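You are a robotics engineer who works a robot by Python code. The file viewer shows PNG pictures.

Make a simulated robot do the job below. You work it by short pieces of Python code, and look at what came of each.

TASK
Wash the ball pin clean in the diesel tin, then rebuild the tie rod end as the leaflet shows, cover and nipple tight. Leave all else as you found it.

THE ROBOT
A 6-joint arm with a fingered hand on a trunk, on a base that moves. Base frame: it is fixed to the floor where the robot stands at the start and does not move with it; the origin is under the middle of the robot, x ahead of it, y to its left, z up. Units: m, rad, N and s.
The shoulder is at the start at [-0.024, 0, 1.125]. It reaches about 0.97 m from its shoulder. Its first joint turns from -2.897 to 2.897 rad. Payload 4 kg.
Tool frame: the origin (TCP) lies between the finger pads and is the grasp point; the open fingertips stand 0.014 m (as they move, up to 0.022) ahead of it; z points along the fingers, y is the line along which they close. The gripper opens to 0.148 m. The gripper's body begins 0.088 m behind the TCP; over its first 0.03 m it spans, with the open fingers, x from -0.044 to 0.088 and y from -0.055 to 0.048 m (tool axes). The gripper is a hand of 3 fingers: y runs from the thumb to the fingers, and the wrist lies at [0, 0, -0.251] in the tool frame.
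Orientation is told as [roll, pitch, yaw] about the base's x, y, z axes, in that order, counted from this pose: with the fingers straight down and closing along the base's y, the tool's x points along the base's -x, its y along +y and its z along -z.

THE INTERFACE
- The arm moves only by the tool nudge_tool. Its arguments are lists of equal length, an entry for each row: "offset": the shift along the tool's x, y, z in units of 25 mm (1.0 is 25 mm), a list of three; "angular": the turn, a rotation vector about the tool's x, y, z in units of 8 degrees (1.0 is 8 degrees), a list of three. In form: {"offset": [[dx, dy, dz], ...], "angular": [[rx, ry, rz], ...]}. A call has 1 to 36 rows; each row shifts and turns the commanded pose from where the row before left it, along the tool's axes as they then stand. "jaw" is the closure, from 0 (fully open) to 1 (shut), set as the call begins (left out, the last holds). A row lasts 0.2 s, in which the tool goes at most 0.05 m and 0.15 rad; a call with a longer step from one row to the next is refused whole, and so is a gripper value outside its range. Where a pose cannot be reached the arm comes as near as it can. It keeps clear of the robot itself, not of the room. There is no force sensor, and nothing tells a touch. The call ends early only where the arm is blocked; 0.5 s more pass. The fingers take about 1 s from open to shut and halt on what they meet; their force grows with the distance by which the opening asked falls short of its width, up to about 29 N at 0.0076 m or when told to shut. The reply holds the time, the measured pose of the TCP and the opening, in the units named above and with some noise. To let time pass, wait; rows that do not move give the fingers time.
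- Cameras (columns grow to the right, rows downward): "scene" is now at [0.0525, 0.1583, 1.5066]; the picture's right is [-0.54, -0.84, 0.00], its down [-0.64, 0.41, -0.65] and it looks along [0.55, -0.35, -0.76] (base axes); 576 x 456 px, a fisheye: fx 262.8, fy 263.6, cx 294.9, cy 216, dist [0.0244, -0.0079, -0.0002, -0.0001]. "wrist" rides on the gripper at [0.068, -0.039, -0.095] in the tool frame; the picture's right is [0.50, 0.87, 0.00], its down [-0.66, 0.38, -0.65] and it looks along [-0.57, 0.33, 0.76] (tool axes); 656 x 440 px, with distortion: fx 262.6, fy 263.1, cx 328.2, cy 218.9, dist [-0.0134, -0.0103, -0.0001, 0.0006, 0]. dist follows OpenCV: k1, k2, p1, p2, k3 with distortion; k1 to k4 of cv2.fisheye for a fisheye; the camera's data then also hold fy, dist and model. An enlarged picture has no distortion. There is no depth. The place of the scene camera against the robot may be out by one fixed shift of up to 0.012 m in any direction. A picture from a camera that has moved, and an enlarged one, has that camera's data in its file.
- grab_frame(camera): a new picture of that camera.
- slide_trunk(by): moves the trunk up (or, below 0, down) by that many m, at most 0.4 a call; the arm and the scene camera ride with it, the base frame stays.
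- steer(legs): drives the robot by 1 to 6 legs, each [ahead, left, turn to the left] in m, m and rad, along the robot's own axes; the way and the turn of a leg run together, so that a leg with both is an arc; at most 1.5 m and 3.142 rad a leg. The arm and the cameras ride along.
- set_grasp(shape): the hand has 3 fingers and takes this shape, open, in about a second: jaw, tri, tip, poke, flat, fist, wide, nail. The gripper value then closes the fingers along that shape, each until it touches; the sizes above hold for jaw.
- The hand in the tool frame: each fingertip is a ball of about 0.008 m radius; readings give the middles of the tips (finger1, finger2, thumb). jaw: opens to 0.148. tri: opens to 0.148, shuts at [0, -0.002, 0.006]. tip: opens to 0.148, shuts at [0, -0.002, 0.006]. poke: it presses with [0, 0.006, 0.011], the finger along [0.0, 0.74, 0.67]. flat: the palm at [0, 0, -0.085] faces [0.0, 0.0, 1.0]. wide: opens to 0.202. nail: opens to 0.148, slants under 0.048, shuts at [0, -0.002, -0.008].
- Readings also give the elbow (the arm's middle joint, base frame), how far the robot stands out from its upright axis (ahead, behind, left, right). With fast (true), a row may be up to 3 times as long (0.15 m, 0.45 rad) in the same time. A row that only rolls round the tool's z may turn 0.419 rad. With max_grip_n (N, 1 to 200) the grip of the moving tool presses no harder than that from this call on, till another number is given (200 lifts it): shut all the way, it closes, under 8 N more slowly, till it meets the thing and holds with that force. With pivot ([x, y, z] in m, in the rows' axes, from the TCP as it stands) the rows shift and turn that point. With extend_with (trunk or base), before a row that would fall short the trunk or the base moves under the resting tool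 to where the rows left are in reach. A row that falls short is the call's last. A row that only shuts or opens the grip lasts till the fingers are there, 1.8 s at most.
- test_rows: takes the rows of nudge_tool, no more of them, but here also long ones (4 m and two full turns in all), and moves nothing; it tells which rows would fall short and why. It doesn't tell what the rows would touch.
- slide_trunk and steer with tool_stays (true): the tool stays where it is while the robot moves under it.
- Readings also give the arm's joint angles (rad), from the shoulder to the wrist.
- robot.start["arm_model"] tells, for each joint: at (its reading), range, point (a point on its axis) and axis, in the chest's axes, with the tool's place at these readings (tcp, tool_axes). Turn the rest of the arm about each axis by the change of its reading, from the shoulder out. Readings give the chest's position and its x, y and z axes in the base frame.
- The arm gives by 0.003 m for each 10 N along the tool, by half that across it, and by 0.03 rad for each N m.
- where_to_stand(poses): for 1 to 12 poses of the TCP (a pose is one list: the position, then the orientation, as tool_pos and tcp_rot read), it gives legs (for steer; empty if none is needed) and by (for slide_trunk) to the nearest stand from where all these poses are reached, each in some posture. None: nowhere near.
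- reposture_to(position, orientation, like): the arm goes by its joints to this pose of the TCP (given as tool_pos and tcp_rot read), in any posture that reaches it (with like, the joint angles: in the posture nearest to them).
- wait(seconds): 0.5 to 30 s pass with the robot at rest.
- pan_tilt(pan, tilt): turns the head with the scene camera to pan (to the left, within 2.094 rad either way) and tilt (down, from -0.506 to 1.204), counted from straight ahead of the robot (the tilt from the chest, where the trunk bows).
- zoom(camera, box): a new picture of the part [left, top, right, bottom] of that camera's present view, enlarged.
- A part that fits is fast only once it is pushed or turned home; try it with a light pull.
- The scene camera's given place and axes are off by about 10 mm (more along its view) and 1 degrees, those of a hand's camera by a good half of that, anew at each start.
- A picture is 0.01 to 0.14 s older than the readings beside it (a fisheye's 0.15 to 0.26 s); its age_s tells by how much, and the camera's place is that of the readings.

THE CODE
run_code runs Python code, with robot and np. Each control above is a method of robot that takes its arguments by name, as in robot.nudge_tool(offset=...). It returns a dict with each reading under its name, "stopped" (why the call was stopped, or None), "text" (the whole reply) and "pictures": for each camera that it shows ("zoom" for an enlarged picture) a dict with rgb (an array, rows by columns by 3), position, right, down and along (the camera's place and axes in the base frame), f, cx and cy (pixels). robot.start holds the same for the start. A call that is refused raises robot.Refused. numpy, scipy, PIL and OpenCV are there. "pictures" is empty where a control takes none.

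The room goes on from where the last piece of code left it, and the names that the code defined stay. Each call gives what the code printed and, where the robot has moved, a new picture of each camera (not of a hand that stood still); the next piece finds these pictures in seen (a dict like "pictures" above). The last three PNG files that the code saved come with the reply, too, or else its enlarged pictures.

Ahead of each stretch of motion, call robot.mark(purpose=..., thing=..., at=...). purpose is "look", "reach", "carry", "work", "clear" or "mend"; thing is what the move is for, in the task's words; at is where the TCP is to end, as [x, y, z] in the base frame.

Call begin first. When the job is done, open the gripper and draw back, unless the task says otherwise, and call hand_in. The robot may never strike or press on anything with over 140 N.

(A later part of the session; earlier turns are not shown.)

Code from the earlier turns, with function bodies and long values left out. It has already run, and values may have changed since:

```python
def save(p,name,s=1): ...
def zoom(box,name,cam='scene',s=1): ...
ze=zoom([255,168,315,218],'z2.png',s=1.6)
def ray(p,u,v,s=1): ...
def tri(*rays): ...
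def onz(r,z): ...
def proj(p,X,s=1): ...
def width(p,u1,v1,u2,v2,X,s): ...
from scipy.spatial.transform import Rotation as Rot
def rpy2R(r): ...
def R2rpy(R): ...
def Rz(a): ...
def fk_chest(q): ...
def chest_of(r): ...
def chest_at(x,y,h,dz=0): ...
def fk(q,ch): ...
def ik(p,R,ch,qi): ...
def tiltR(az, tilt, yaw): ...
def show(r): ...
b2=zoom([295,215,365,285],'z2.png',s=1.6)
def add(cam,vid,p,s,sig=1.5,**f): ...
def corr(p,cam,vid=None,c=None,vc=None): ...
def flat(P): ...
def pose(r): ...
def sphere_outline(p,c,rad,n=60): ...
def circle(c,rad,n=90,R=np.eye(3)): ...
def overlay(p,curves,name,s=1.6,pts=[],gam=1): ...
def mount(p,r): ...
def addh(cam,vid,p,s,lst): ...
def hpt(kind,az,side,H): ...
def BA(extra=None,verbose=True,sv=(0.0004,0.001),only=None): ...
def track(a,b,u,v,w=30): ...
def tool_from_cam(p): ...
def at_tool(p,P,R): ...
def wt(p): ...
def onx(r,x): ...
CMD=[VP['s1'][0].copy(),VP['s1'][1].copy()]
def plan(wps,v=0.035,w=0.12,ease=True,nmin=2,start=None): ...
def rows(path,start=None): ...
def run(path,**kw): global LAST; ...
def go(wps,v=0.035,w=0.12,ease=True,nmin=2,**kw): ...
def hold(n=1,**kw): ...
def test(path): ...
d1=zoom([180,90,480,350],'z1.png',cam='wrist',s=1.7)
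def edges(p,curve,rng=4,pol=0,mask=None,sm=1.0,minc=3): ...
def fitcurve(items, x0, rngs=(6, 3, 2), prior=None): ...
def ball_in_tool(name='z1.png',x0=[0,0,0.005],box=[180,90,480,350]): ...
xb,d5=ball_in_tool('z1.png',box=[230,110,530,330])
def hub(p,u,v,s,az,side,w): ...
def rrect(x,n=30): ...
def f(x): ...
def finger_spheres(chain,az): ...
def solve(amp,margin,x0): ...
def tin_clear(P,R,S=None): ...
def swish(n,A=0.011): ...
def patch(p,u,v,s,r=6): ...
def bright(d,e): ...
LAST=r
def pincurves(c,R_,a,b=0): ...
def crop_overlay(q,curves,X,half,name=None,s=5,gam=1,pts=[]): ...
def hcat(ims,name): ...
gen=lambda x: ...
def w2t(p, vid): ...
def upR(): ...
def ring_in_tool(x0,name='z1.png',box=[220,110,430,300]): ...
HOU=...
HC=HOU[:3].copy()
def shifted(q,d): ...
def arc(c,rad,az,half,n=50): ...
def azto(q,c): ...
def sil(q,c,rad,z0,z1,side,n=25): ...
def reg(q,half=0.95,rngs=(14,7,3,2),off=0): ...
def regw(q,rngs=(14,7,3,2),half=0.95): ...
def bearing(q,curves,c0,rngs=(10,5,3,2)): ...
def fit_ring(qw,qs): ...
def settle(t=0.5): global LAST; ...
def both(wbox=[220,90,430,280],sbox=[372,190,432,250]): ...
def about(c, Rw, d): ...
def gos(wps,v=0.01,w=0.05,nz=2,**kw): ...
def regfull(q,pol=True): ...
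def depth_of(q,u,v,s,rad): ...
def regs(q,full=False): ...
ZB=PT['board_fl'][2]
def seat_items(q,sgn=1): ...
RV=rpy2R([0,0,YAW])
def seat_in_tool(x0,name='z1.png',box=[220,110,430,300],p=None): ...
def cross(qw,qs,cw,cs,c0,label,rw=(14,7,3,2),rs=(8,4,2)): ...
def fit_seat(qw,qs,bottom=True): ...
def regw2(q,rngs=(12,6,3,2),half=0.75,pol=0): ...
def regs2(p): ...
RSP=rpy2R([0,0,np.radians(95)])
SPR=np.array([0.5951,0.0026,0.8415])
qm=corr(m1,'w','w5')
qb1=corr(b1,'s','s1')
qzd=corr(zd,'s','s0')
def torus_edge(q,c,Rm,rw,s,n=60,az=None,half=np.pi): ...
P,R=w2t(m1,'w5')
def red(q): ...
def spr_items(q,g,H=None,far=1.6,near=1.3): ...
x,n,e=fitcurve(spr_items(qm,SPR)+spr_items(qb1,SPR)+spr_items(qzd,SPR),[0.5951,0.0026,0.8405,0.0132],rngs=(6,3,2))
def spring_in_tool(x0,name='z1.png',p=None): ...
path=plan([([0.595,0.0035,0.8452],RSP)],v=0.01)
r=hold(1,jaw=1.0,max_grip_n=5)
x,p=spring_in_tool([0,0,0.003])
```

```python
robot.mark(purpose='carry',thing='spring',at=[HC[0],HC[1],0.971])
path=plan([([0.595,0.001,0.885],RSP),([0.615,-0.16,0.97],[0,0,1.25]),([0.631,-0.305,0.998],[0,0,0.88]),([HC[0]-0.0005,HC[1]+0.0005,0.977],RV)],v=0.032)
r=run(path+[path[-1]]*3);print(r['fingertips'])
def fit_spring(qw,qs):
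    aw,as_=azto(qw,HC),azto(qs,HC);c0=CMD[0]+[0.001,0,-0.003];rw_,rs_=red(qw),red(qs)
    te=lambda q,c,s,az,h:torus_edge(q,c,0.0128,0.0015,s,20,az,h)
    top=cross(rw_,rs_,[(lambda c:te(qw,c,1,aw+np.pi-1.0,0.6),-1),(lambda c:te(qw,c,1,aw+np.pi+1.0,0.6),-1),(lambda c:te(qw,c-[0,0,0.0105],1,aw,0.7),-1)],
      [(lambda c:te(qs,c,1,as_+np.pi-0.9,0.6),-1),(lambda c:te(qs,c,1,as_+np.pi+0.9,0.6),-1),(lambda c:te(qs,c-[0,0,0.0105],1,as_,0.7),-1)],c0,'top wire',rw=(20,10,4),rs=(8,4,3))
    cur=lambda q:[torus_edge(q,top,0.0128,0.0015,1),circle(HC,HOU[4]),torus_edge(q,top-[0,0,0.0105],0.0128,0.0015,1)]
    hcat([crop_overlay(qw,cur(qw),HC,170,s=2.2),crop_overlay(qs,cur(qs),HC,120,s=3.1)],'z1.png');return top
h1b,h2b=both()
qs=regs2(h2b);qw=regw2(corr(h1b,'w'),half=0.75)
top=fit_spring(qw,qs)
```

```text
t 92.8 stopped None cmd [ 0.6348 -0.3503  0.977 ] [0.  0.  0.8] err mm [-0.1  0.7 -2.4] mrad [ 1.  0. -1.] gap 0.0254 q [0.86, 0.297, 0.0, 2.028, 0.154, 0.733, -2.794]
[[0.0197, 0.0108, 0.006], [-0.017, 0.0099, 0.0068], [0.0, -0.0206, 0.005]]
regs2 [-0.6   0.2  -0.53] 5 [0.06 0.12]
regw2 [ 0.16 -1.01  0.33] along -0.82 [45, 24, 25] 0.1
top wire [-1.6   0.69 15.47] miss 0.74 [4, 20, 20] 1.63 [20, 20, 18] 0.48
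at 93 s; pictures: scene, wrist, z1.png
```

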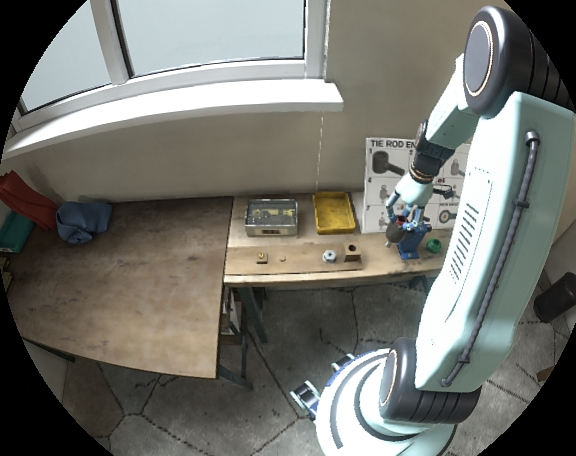

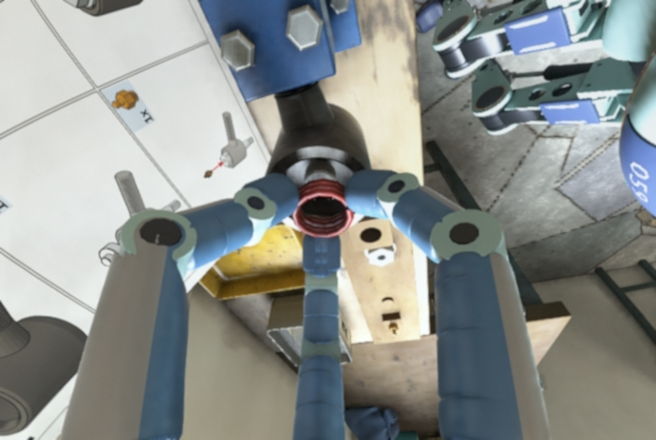

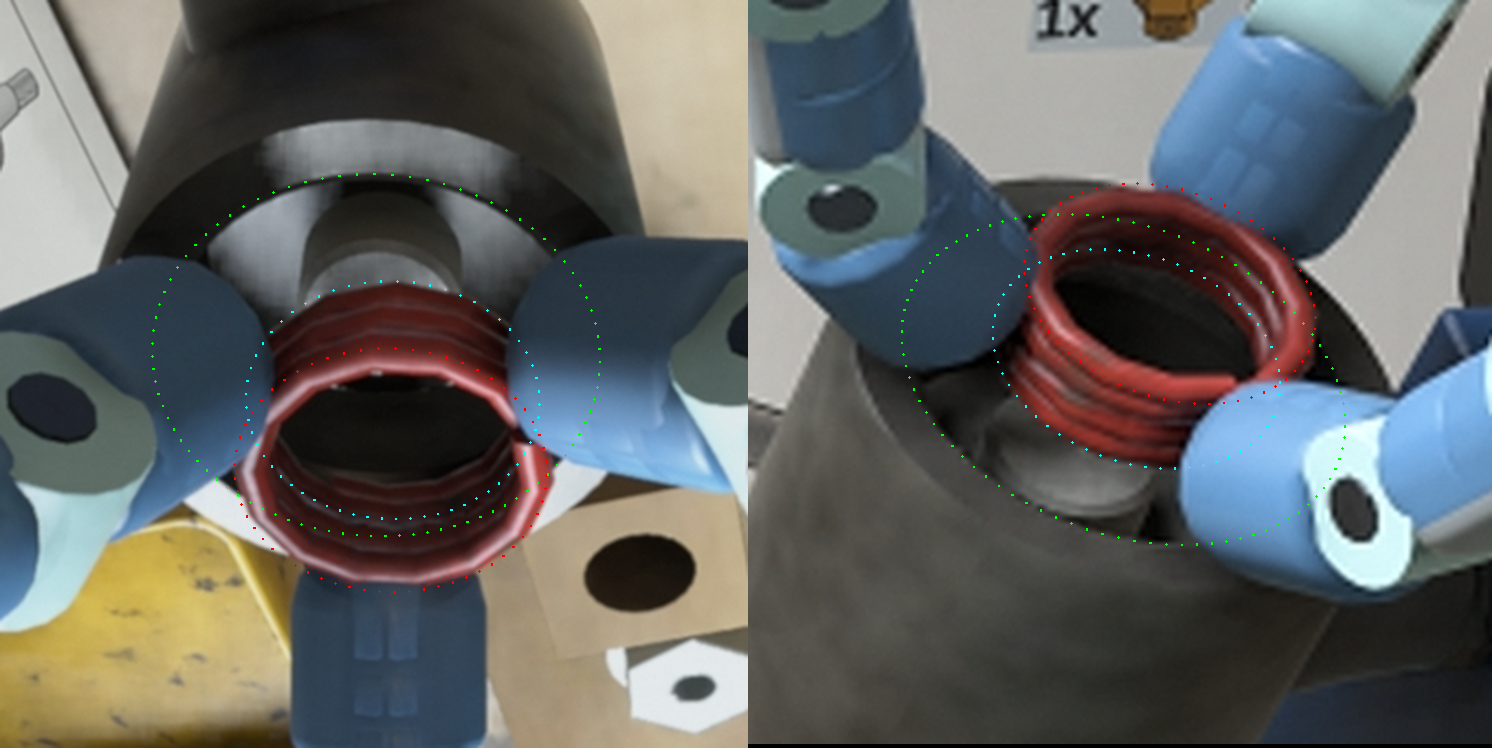

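```python
r=gos([(CMD[0]+[0.0015,-0.0001,-0.0037],None)],v=0.003,nz=2);print(r['fingertips'])
h1b,h2b=both()
qs=regs2(h2b);qw=regw2(corr(h1b,'w'),half=0.75)
top=fit_spring(qw,qs)
```

```text
t 93.7 stopped None cmd [ 0.6363 -0.3504  0.9733] [0.  0.  0.8] err mm [ 0.5  1.2 -2. ] mrad [ 0. -1. -1.] gap 0.0254 q [0.859, 0.305, 0.0, 2.025, 0.154, 0.728, -2.793]
[[0.0197, 0.0108, 0.006], [-0.017, 0.0099, 0.0068], [0.0, -0.0206, 0.005]]
regs2 [-0.67  0.11 -0.59] 5 [0.07 0.09]
regw2 [ 0.4   0.14 -0.72] along 0.72 [47, 24, 25] 0.13
top wire [ 1.25  0.35 11.78] miss 2.07 [0, 15, 9] 0.63 [20, 20, 19] 0.5
at 94 s; pictures: scene, wrist, z1.png
```

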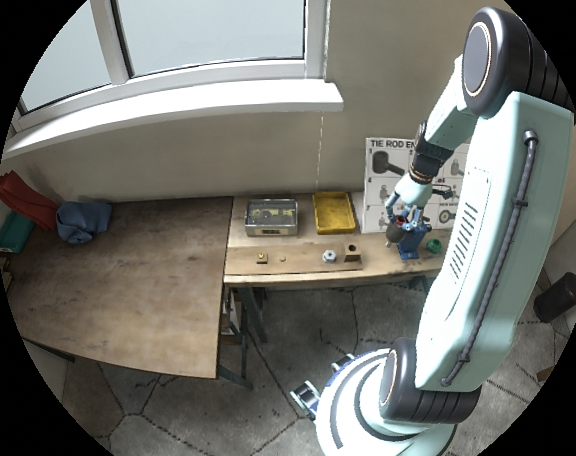

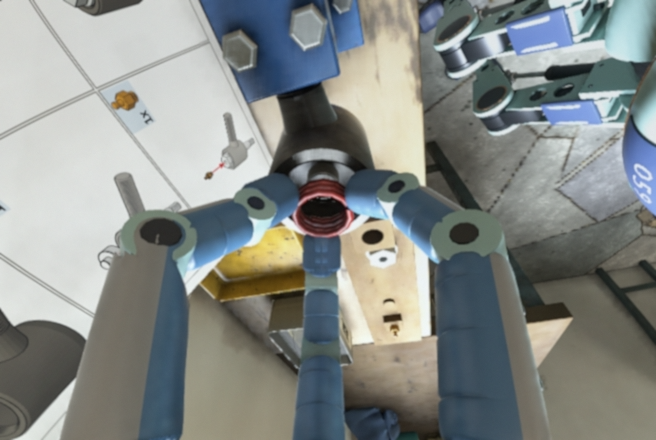

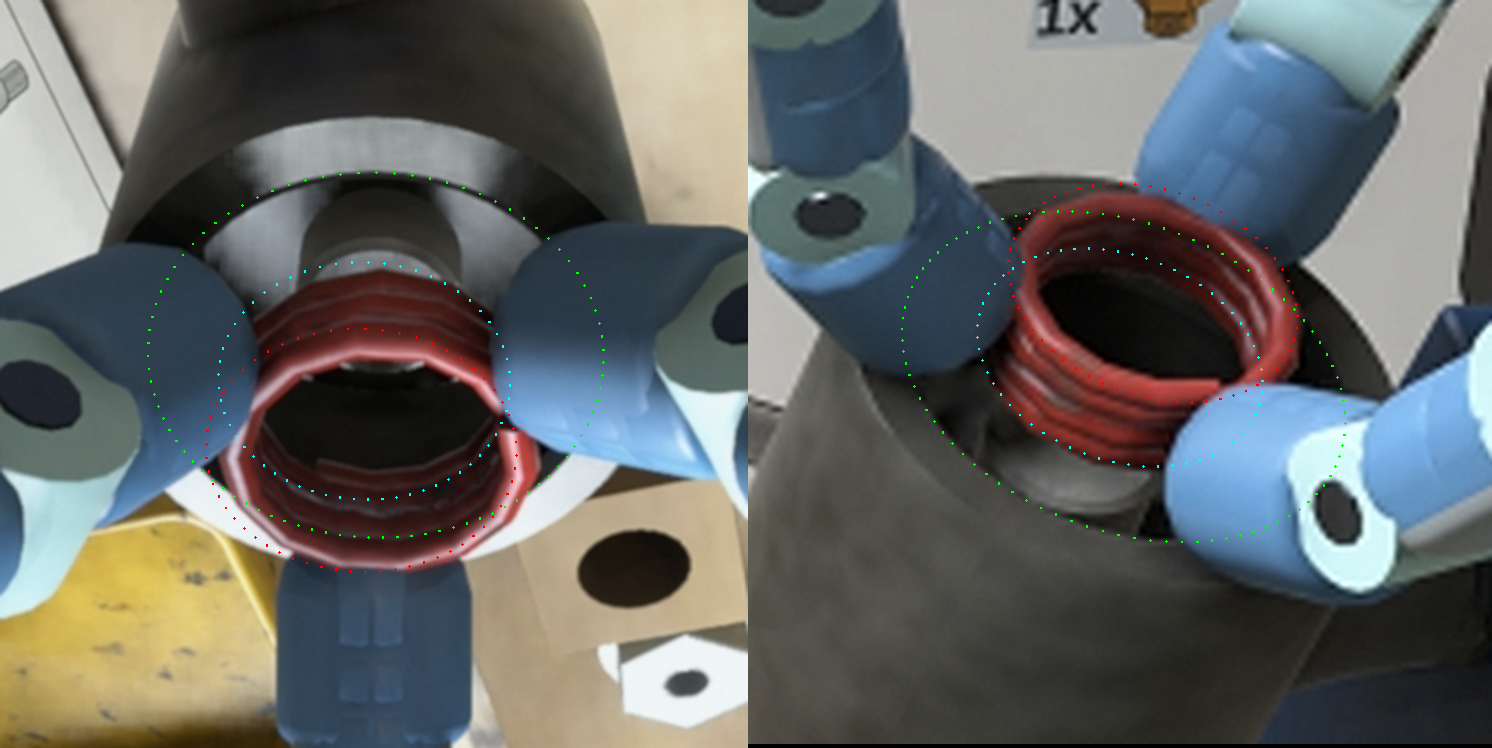

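```python
robot.mark(purpose='clear',thing='spring',at=CMD[0].tolist())
r=hold(1,jaw=0.69);settle();print(r['fingertips'])
h1b,h2b=both(wbox=[240,100,410,260],sbox=[372,195,432,255])
qw=regfull(corr(h1b,'w'));qs=regs2(h2b)
cur=lambda q:[circle(HC,HOU[4]),torus_edge(q,HC-[0,0,0.0228-0.0125],0.0128,0.0015,1),circle(HC-[0,0,0.0125],0.0078,40)]
overlay(qw,cur(qw),'z1.png',s=1.6,gam=0.7);overlay(qs,cur(qs),'z2.png',s=1.6,gam=0.7)
```

```text
t 94.7 stopped None cmd [ 0.6363 -0.3504  0.9733] [0.  0.  0.8] err mm [ 0.5  1.2 -1.9] mrad [ 0. -1. -1.] gap 0.0472 q [0.859, 0.305, 0.0, 2.025, 0.154, 0.728, -2.793]
settled err mm [ 0.5  1.2 -1.9] gap 0.0467
[[0.0268, 0.0158, 0.0063], [-0.028, 0.0154, 0.0056], [0.0, -0.0314, 0.0045]]
regfull [ 0.27  0.06 -0.75] [55, 78] 0.26
regs2 [-0.35  0.43 -0.31] 6 [0.1  0.15]
at 95 s; pictures: scene, wrist, z1.png, z2.png
```

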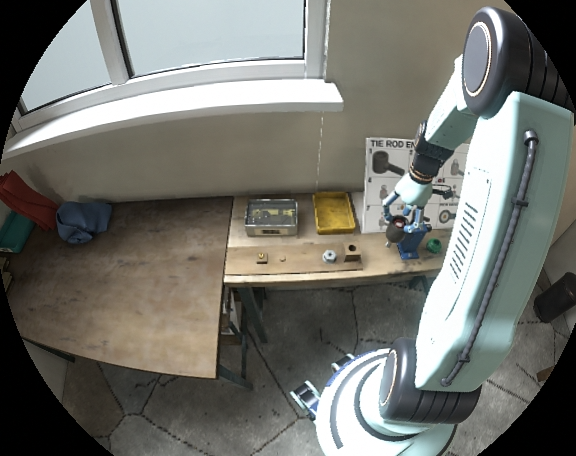

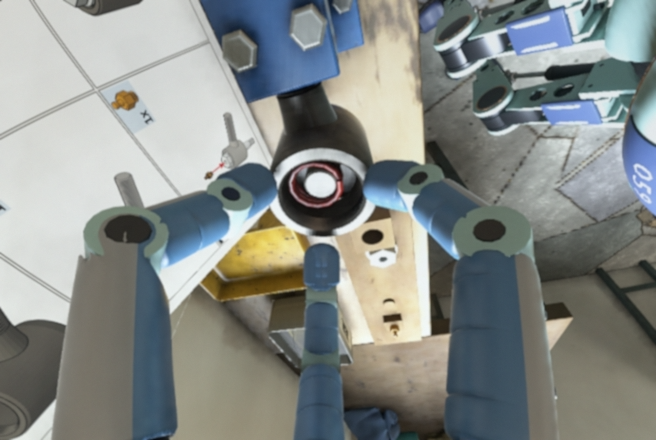

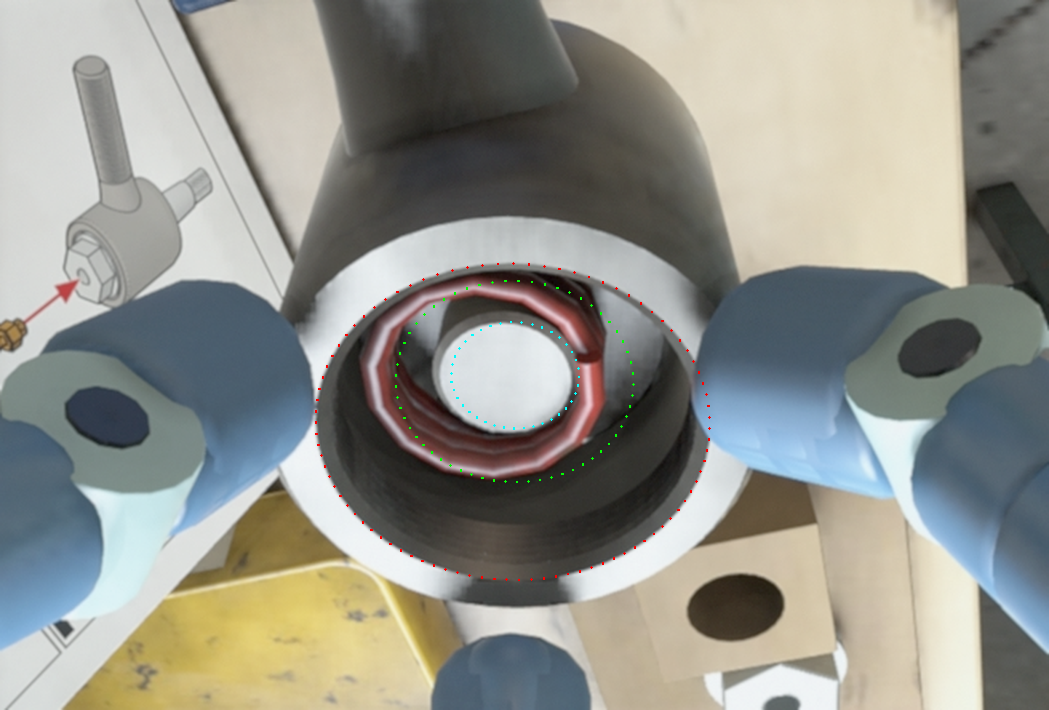

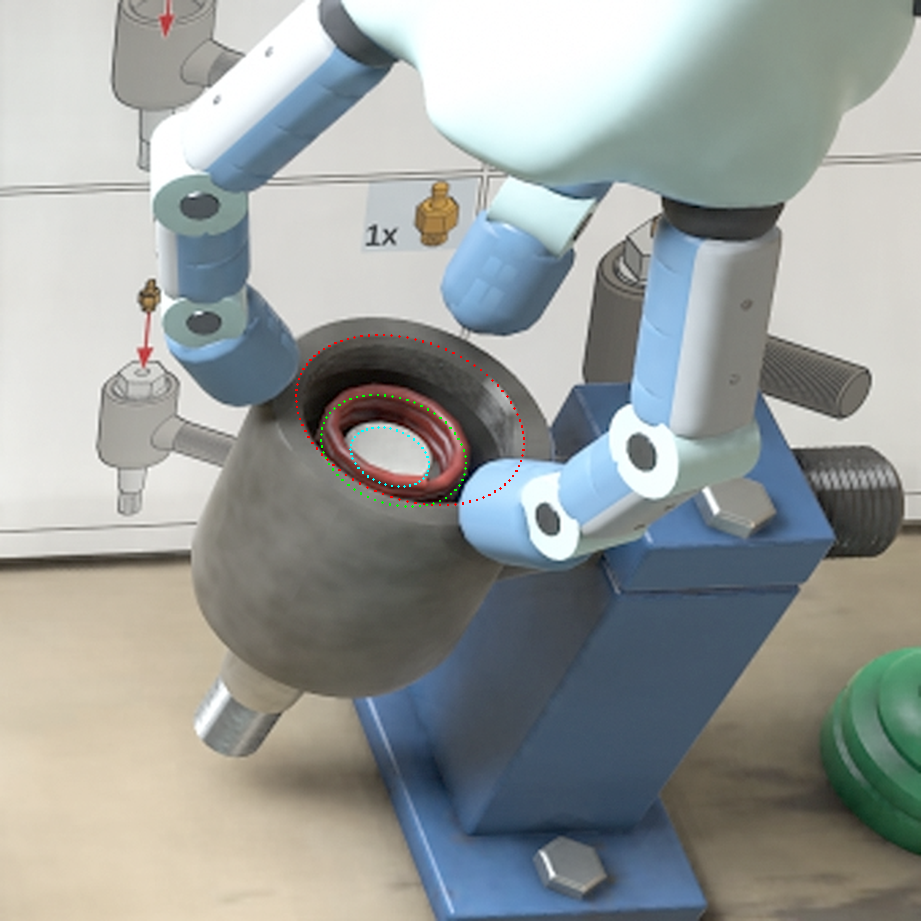

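```python
def tool_of(q,p):
    t=wt(p);Rq=np.stack([q['right'],q['down'],q['along']],1);Rt=np.stack([t['right'],t['down'],t['along']],1)
    R=Rq@Rt.T;return q['position']-R@t['position'],R
def spring_seated(qw,qs,c0):
    aw,as_=azto(qw,HC),azto(qs,HC);te=lambda q,c,s,az,h:torus_edge(q,c,0.0128,0.0014,s,20,az,h)
    top=cross(qw,red(qs),[(lambda c:te(qw,c,1,aw+np.pi-0.8,0.75),-1),(lambda c:te(qw,c,1,aw+np.pi+0.8,0.75),-1)],
      [(lambda c:te(qs,c,1,as_+np.pi-0.8,0.75),-1),(lambda c:te(qs,c,1,as_+np.pi+0.8,0.75),-1)],c0,'spring top wire',rw=(6,4,3),rs=(5,3))
    cur=lambda q:[torus_edge(q,top,0.0128,0.0014,1),circle(HC,HOU[4]),torus_edge(q,top,0.0128,0.0014,-1)]
    hcat([crop_overlay(qw,cur(qw),HC,170,s=2.2),crop_overlay(qs,cur(qs),HC,120,s=3.1)],'z1.png');return top
sp_top=spring_seated(qw,qs,HC+[0.0035,-0.001,-0.0103])
Pt,Rt=tool_of(qw,h1b);print('tool - HC',(Pt-HC)*1000,'tool-cmd',(Pt-CMD[0])*1000)
```

```text
spring top wire [  3.34  -1.42 -10.42] miss 0.89 [20, 15] 0.37 [20, 20] 0.39
tool - HC [ 1.2702  1.5996 15.1998] tool-cmd [ 0.2702  1.1996 -1.5837]
at 95 s; pictures: z1.png
```

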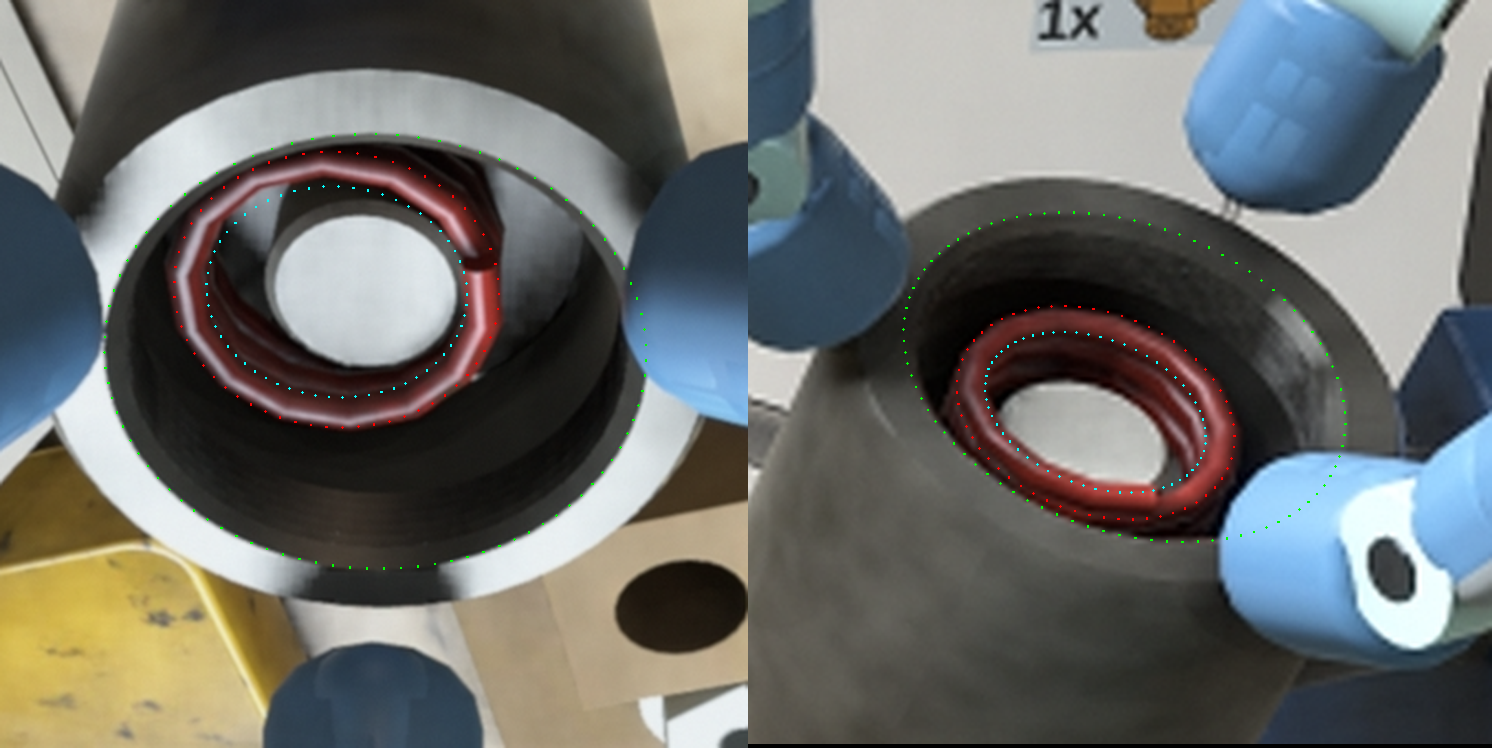

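```python
uu=np.array([np.cos(np.radians(157)),np.sin(np.radians(157)),0]);TH=np.array([0,-0.0314,0.0053])
T0=HC+uu*0.0003+[0,0,-0.0030]-RV@TH-np.array([0.0003,0.0006,-0.0010])
robot.mark(purpose='work',thing='spring',at=T0.tolist())
path=plan([(CMD[0]+[-0.002,0.002,0.005],RV),(T0+[0.002,-0.002,0.018],RV),(T0+[0,0,0.008],RV),(T0,RV)],v=0.011)
r=run(path+[path[-1]]*2);print(r['fingertips'])
h1b,h2b=both(wbox=[150,80,360,270],sbox=[367,195,432,260])
q=corr(h1b,'w');az=azto(q,HC)
x,n,e=fitcurve([(q,lambda x:arc(HC+x,HOU[3],az+1.4,1.3),0,None),(q,lambda x:arc(HC+x,HOU[4],az+1.4,1.3),0,None)],np.zeros(3),rngs=(12,6,3,2),prior=lambda x:x/0.002);print(x,n,e);qw=shifted(q,-x)
qs=regs2(h2b);Pt,Rt=tool_of(qw,h1b);th=Pt+Rt@np.array(r['fingertips'][2]);print('thumb - HC',(th-HC)*1000,'s',(th-HC)@uu)
cur=lambda q:[torus_edge(q,sp_top,0.0128,0.0014,1),circle(HC,HOU[4]),sphere_outline(q,th,0.008)]
hcat([crop_overlay(qw,cur(qw),HC,170,s=2.2,gam=0.7),crop_overlay(qs,cur(qs),HC,120,s=3.1,gam=0.7)],'z1.png')
```

```text
t 97.1 stopped None cmd [ 0.6122 -0.3294  0.9598] [0.  0.  0.8] err mm [ 0.7 -0.6  1.2] mrad [ 0. -1. -1.] gap 0.0467 q [0.826, 0.267, 0.0, 2.131, 0.162, 0.658, -2.775]
[[0.0268, 0.0158, 0.0063], [-0.0269, 0.0158, 0.0068], [0.0, -0.0314, 0.0045]]
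[-0.0001 -0.0001 -0.0008] [26, 29] 0.46030075763473677
regs2 [-0.39  0.46 -0.35] 3 [0.06 0.09]
thumb - HC [-0.651  -0.4227 -0.5465] s 0.00043403463112643147
at 97 s; pictures: scene, wrist, z1.png
```

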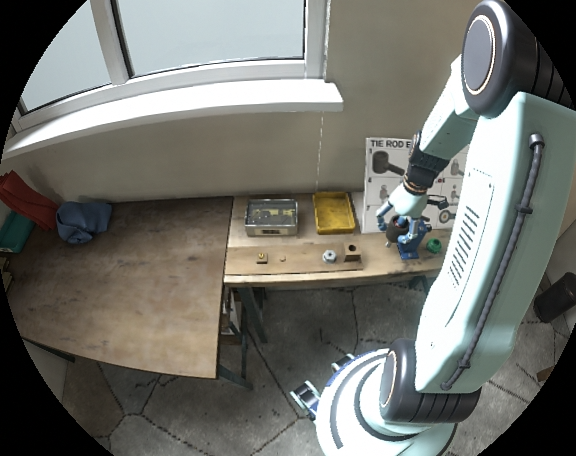

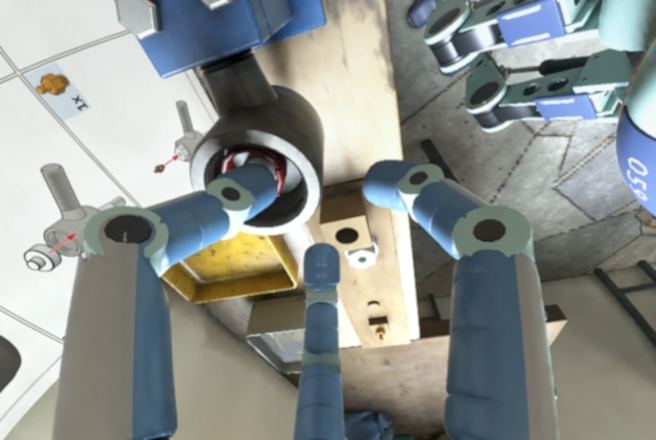

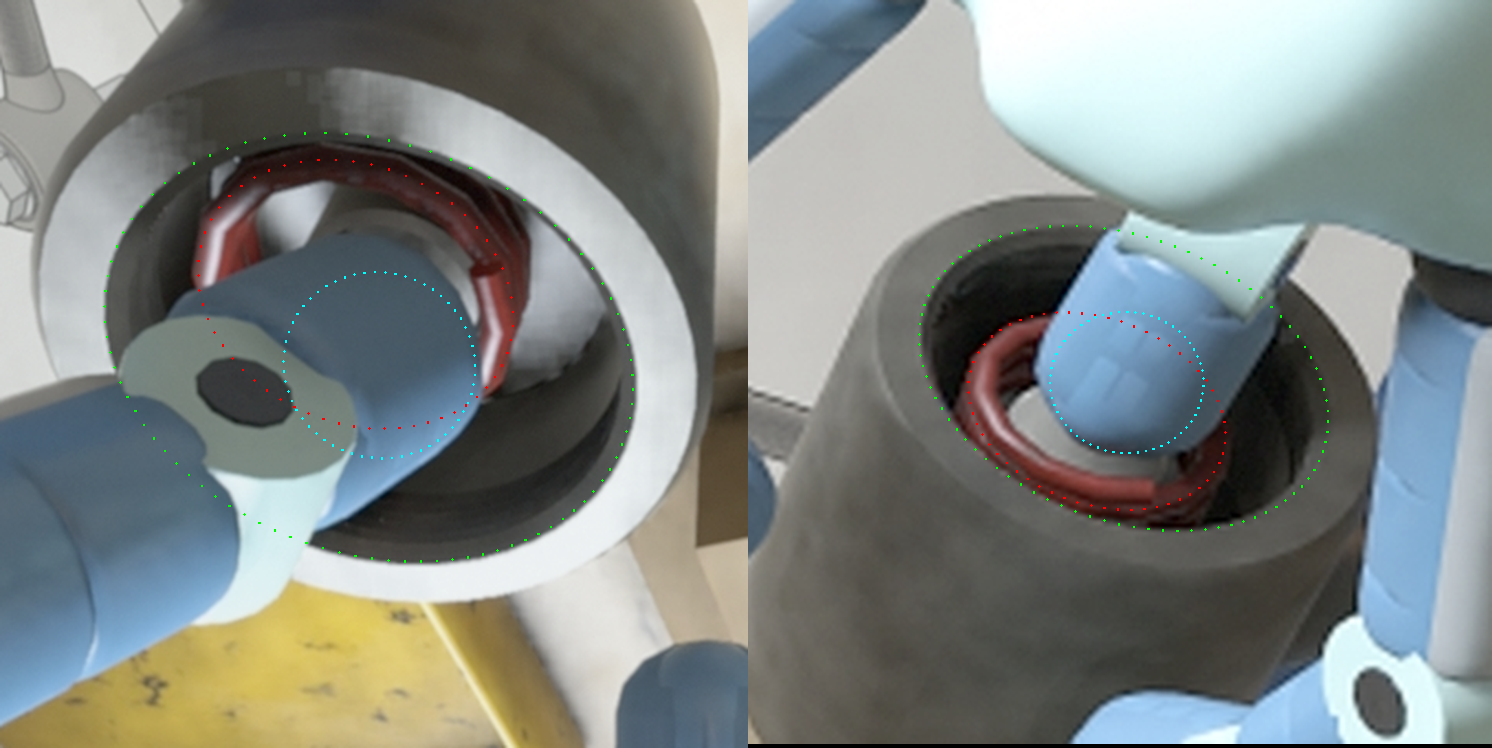

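```python
Pa=CMD[0]+[0,0.0005,-0.0028]
r=gos([(Pa,None),(Pa+uu*0.0058,None)],v=0.0025,nz=2);print(r['fingertips'])
def look_thumb():
    h1b,h2b=both(wbox=[150,80,360,270],sbox=[367,195,432,260])
    q=corr(h1b,'w');az=azto(q,HC)
    x,n,e=fitcurve([(q,lambda x:arc(HC+x,HOU[3],az+1.4,1.3),0,None),(q,lambda x:arc(HC+x,HOU[4],az+1.4,1.3),0,None)],np.zeros(3),rngs=(12,6,3,2),prior=lambda x:x/0.002);print(x,n,e);qw=shifted(q,-x)
    qs=regs2(h2b);Pt,Rt=tool_of(qw,h1b);th=Pt+Rt@np.array(LAST['fingertips'][2]);print('thumb - HC',(th-HC)*1000,'s',(th-HC)@uu)
    cur=lambda q:[torus_edge(q,sp_top,0.0128,0.0014,1),circle(HC,HOU[4]),sphere_outline(q,th,0.008),torus_edge(q,HC-[0,0,0.0104],0.0128,0.0014,1)]
    hcat([crop_overlay(qw,cur(qw),HC,170,s=2.2,gam=0.7),crop_overlay(qs,cur(qs),HC,120,s=3.1,gam=0.7)],'z1.png')
look_thumb()
```

```text
t 98.4 stopped None cmd [ 0.6069 -0.3266  0.957 ] [0.  0.  0.8] err mm [2.  0.3 0.7] mrad [-5. -5.  0.] gap 0.046 q [0.817, 0.264, 0.0, 2.147, 0.159, 0.639, -2.763]
[[0.0268, 0.0158, 0.0063], [-0.0269, 0.0158, 0.0068], [-0.0005, -0.0309, 0.0062]]
[ 0.0009 -0.0016  0.0001] [26, 39] 0.32455870303253764
regs2 [-0.39  0.5  -0.35] 3 [0.08 0.07]
thumb - HC [-3.0216  3.5791 -4.3239] s 0.004179889414024244
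at 98 s; pictures: scene, wrist, z1.png
```

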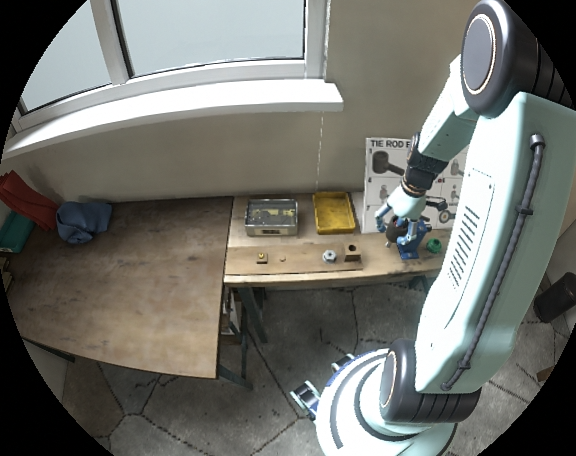

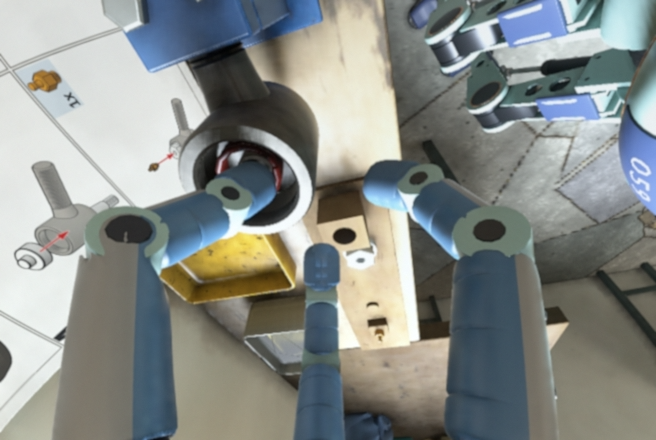

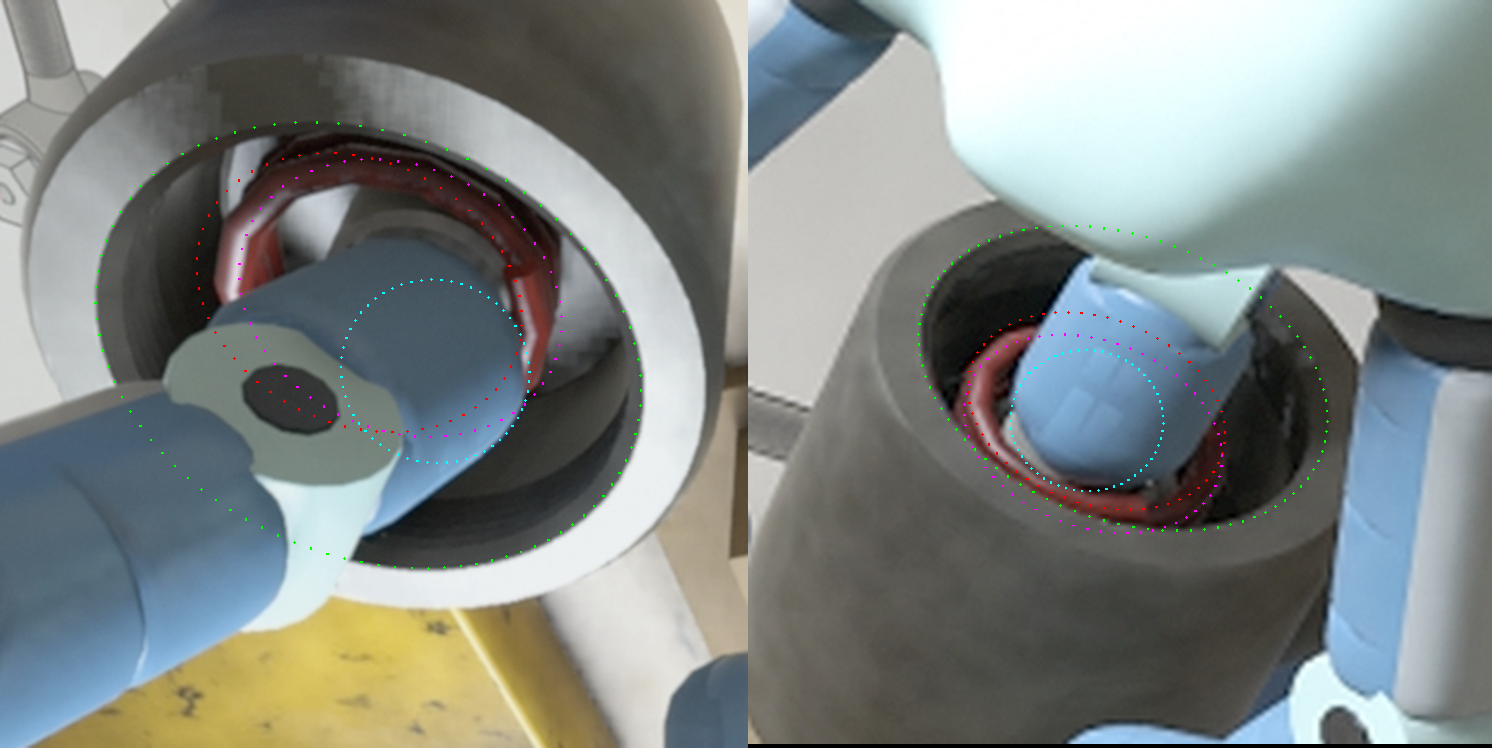

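```python
def hexv(c,Rc,a,Rm=np.eye(3)):
    t=a+np.arange(7)*np.pi/3;return np.array(c)+np.stack([Rc*np.cos(t),Rc*np.sin(t),0*t],1)@Rm.T
def hexside(c,Rc,a,k,n=12,Rm=np.eye(3)):
    v=hexv(c,Rc,a,Rm);return np.linspace(v[k%6],v[k%6+1],n+4)[2:-2]
def hexc(c,Rc,a,Rm=np.eye(3)): return np.concatenate([hexside(c,Rc,a,k,10,Rm) for k in range(6)])
qb2=corr(b2,'s','s1');qze=corr(ze,'s','s0');qd1=corr(d1,'w','w2')
V=np.array([onz(ray(qb2,u,v,1.6),0.85) for u,v in[(408,446),(489,450),(531,516),(492,569),(406,569),(367,503)]]);c=V.mean(0);print(c,np.linalg.norm(V-c,axis=1),np.degrees(np.arctan2(*(V-c).T[1::-1])))
a0=np.mean(np.arctan2(*(V-c).T[1::-1])%(np.pi/3))
items=[(q,(lambda x,k=k:hexside(x[:3],x[3],x[4],k)),0,None) for q in(qb2,qze) for k in range(6)]+[(qd1,(lambda x,k=k:hexside(x[:3],x[3],x[4],k)),0,None) for k in(5,0,1)]
x,n,e=fitcurve(items,np.r_[c,0.0165,a0],rngs=(3,2));print(x,np.degrees(x[4]),n,e);COV=x
cur=[hexc(x[:3],x[3],x[4]),circle([x[0],x[1],ZB],0.0205),circle([x[0],x[1],ZB+0.007],0.0205),hexc([x[0],x[1],ZB+0.007],x[3],x[4]),circle(x[:3],0.0055,30)]
hcat([crop_overlay(qb2,cur,x[:3]-[0,0,0.01],75,s=3.5),crop_overlay(qze,cur,x[:3]-[0,0,0.01],70,s=3.7),crop_overlay(corr(d5,'w'),cur,x[:3]-[0,0,0.01],70,s=3.7)],'z1.png')
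```

```text
[ 0.6092 -0.1616  0.85  ] [0.0183 0.0188 0.0184 0.0177 0.0192 0.0183] [  23.471   -35.8556  -97.9304 -154.3077  143.6676   84.0814]
[ 0.6101 -0.162   0.8489  0.0179  0.4246] 24.325619038023692 [0, 0, 12, 12, 12, 12, 0, 7, 12, 12, 12, 0, 0, 12, 10] 0.3563453110696789
at 98 s; pictures: z1.png
```

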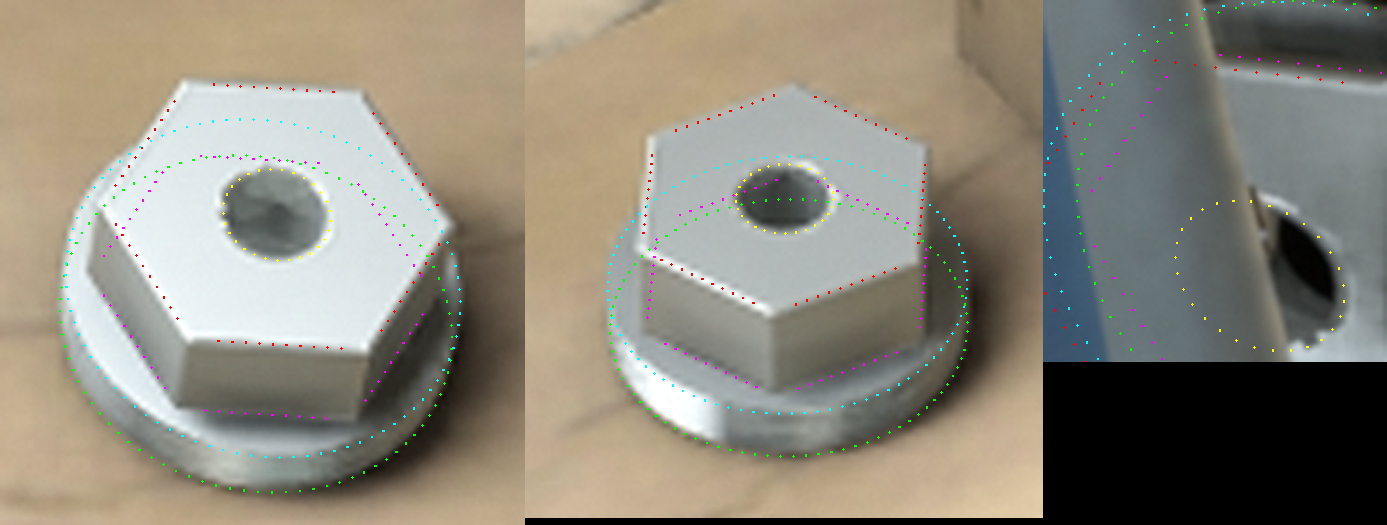

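```python
RC=rpy2R([0,0,np.radians(72)]);CV=np.array([0.6099,-0.1616,0.8495])
Pb=CMD[0]+uu*0.001
robot.mark(purpose='reach',thing='cover',at=[0.6099,-0.1616,0.8517])
path=[(Pb,RV)]+plan([(Pb+[0.001,-0.001,0.012],RV),(Pb+[0.002,0.003,0.032],RV)],v=0.012,ease=False,start=(Pb,RV))
r=run(path+[path[-1]])
h1b,h2b=both(wbox=[150,20,380,220],sbox=[372,195,432,255])
qw=regfull(corr(h1b,'w'));qs=regs2(h2b)
sp_top=spring_seated(qw,qs,HC+[0.001,-0.0003,-0.0103])
```

```text
t 99.6 stopped None cmd [ 0.6079 -0.3232  0.989 ] [0.  0.  0.8] err mm [-0.2  0.  -0.5] mrad [ 1. -3. -0.] gap 0.0452 q [0.82, 0.199, 0.0, 2.131, 0.148, 0.723, -2.752]
regfull [ 0.24 -0.78  1.04] [62, 63] 0.27
regs2 [-0.36  0.53 -0.33] 5 [0.11 0.08]
spring top wire [  0.67  -0.2  -10.09] miss 0.92 [16, 12] 0.57 [16, 17] 0.31
at 100 s; pictures: scene, wrist, z1.png
```

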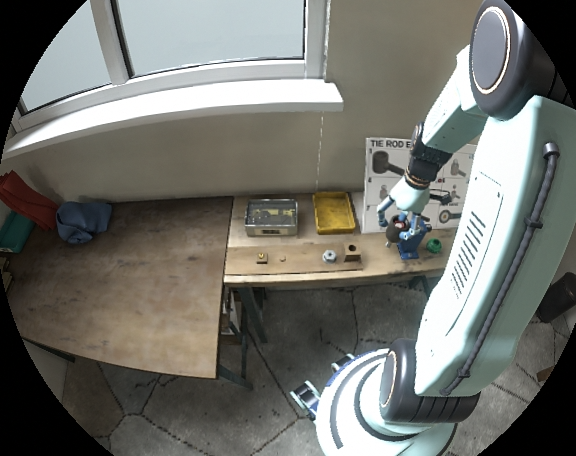

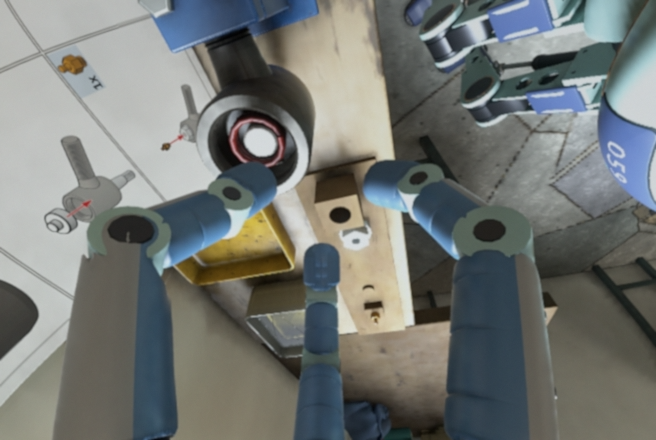

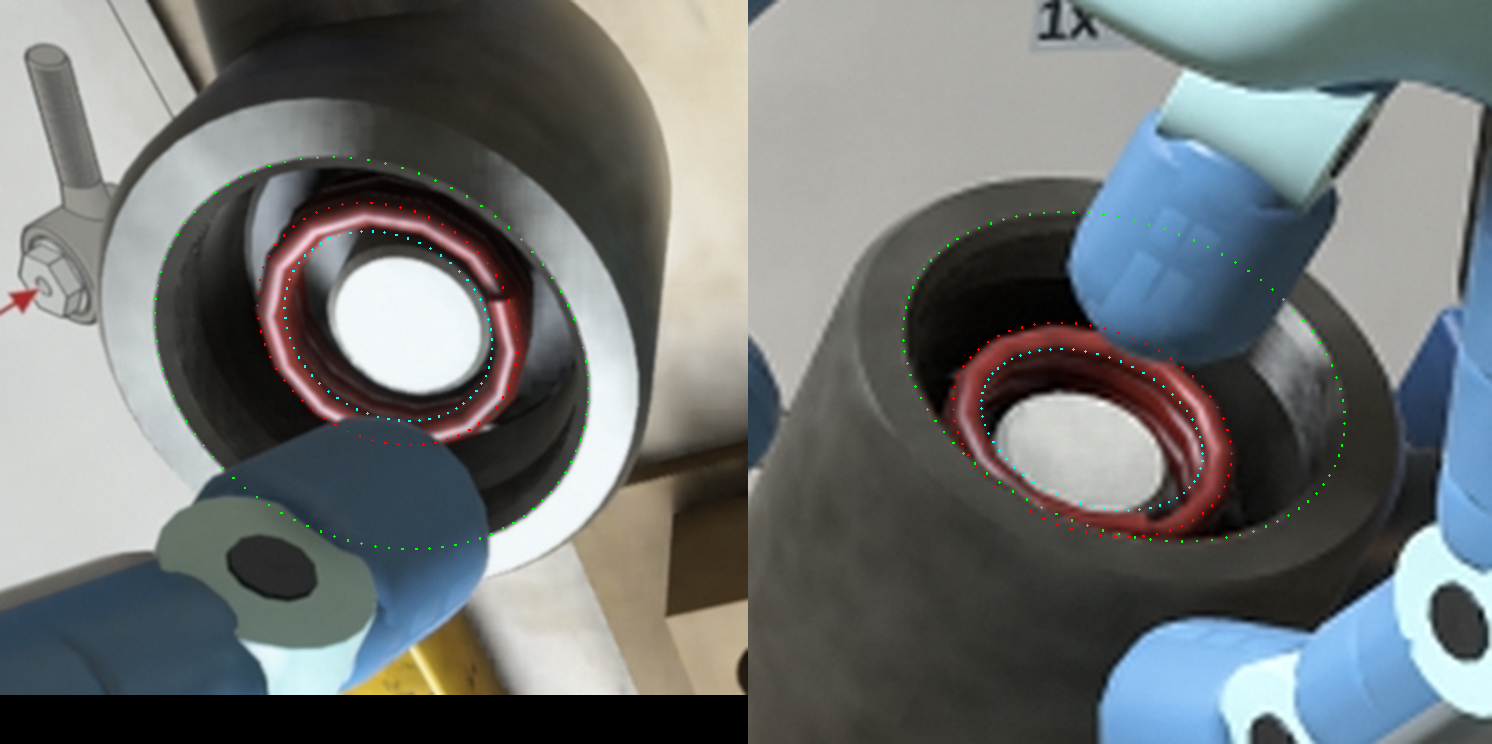

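```python
path=plan([([0.609,-0.23,0.965],[0,0,1.1]),([0.6099,-0.168,0.905],RC),([0.6097,-0.1616,0.868],RC)],v=0.03)
r=run(path+[path[-1]]*2);print(r['fingertips'])
def cover_in_tool(x0,a0,name='z1.png',p=None,rngs=(16,8,4,2),sides=range(6),fixR=True):
    p=p or robot.zoom(camera='wrist',box=[230,110,420,290])['pictures']['zoom'];q=wt(p)
    M=lambda x:Rot.from_rotvec([x[4],x[5],0]).as_matrix()
    items=[(q,(lambda x,k=k:hexside(x[:3],HEXR,x[3],k,12,M(x))),0,None) for k in sides]
    x,n,e=fitcurve(items,list(x0)+[a0,0,0],rngs=rngs,prior=lambda x:x[4:]/0.01)
    overlay(q,[hexc(x[:3],HEXR,x[3],M(x)),circle(x[:3]+M(x)[:,2]*0.014,0.0205,R=M(x)),circle(x[:3]+M(x)[:,2]*0.021,0.0205,R=M(x)),circle(x[:3],0.0055,30,M(x))],name,s=1.6)
    print('hex top in tool',x[:3],'angle',round(np.degrees(x[3]),1),'tilt',x[4:],n,round(e,2),'world',CMD[1]@x[:3]);return x,p
HEXR=0.0183
def tool_angle(aw):  # world azimuth -> angle in the tool's xy plane
    v=CMD[1].T@[np.cos(aw),np.sin(aw),0];return np.arctan2(v[1],v[0])%(np.pi/3)
x,p=cover_in_tool([0,0,0.018],tool_angle(np.radians(24.2)));print(np.degrees(tool_angle(np.radians(24.2))))
m2=zoom([305,222,365,282],'z2.png',s=1.5)
```

```text
t 102.0 stopped None cmd [ 0.6097 -0.1616  0.868 ] [0.    0.    1.257] err mm [1.6 0.8 0.1] mrad [-3. -4. -3.] gap 0.0452 q [0.38, 0.433, 0.0, 2.19, 0.122, 0.393, -2.772]
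[[0.0269, 0.0153, 0.0056], [-0.0269, 0.0158, 0.0068], [-0.0005, -0.0309, 0.0062]]
hex top in tool [0.0015 0.002  0.0181] angle 47.8 tilt [0.0001 0.0136] [12, 12, 12, 12, 12, 10] 0.38 world [-0.0024 -0.0008 -0.0181]
47.79999999999997
at 102 s; pictures: scene, wrist, z1.png, z2.png
```

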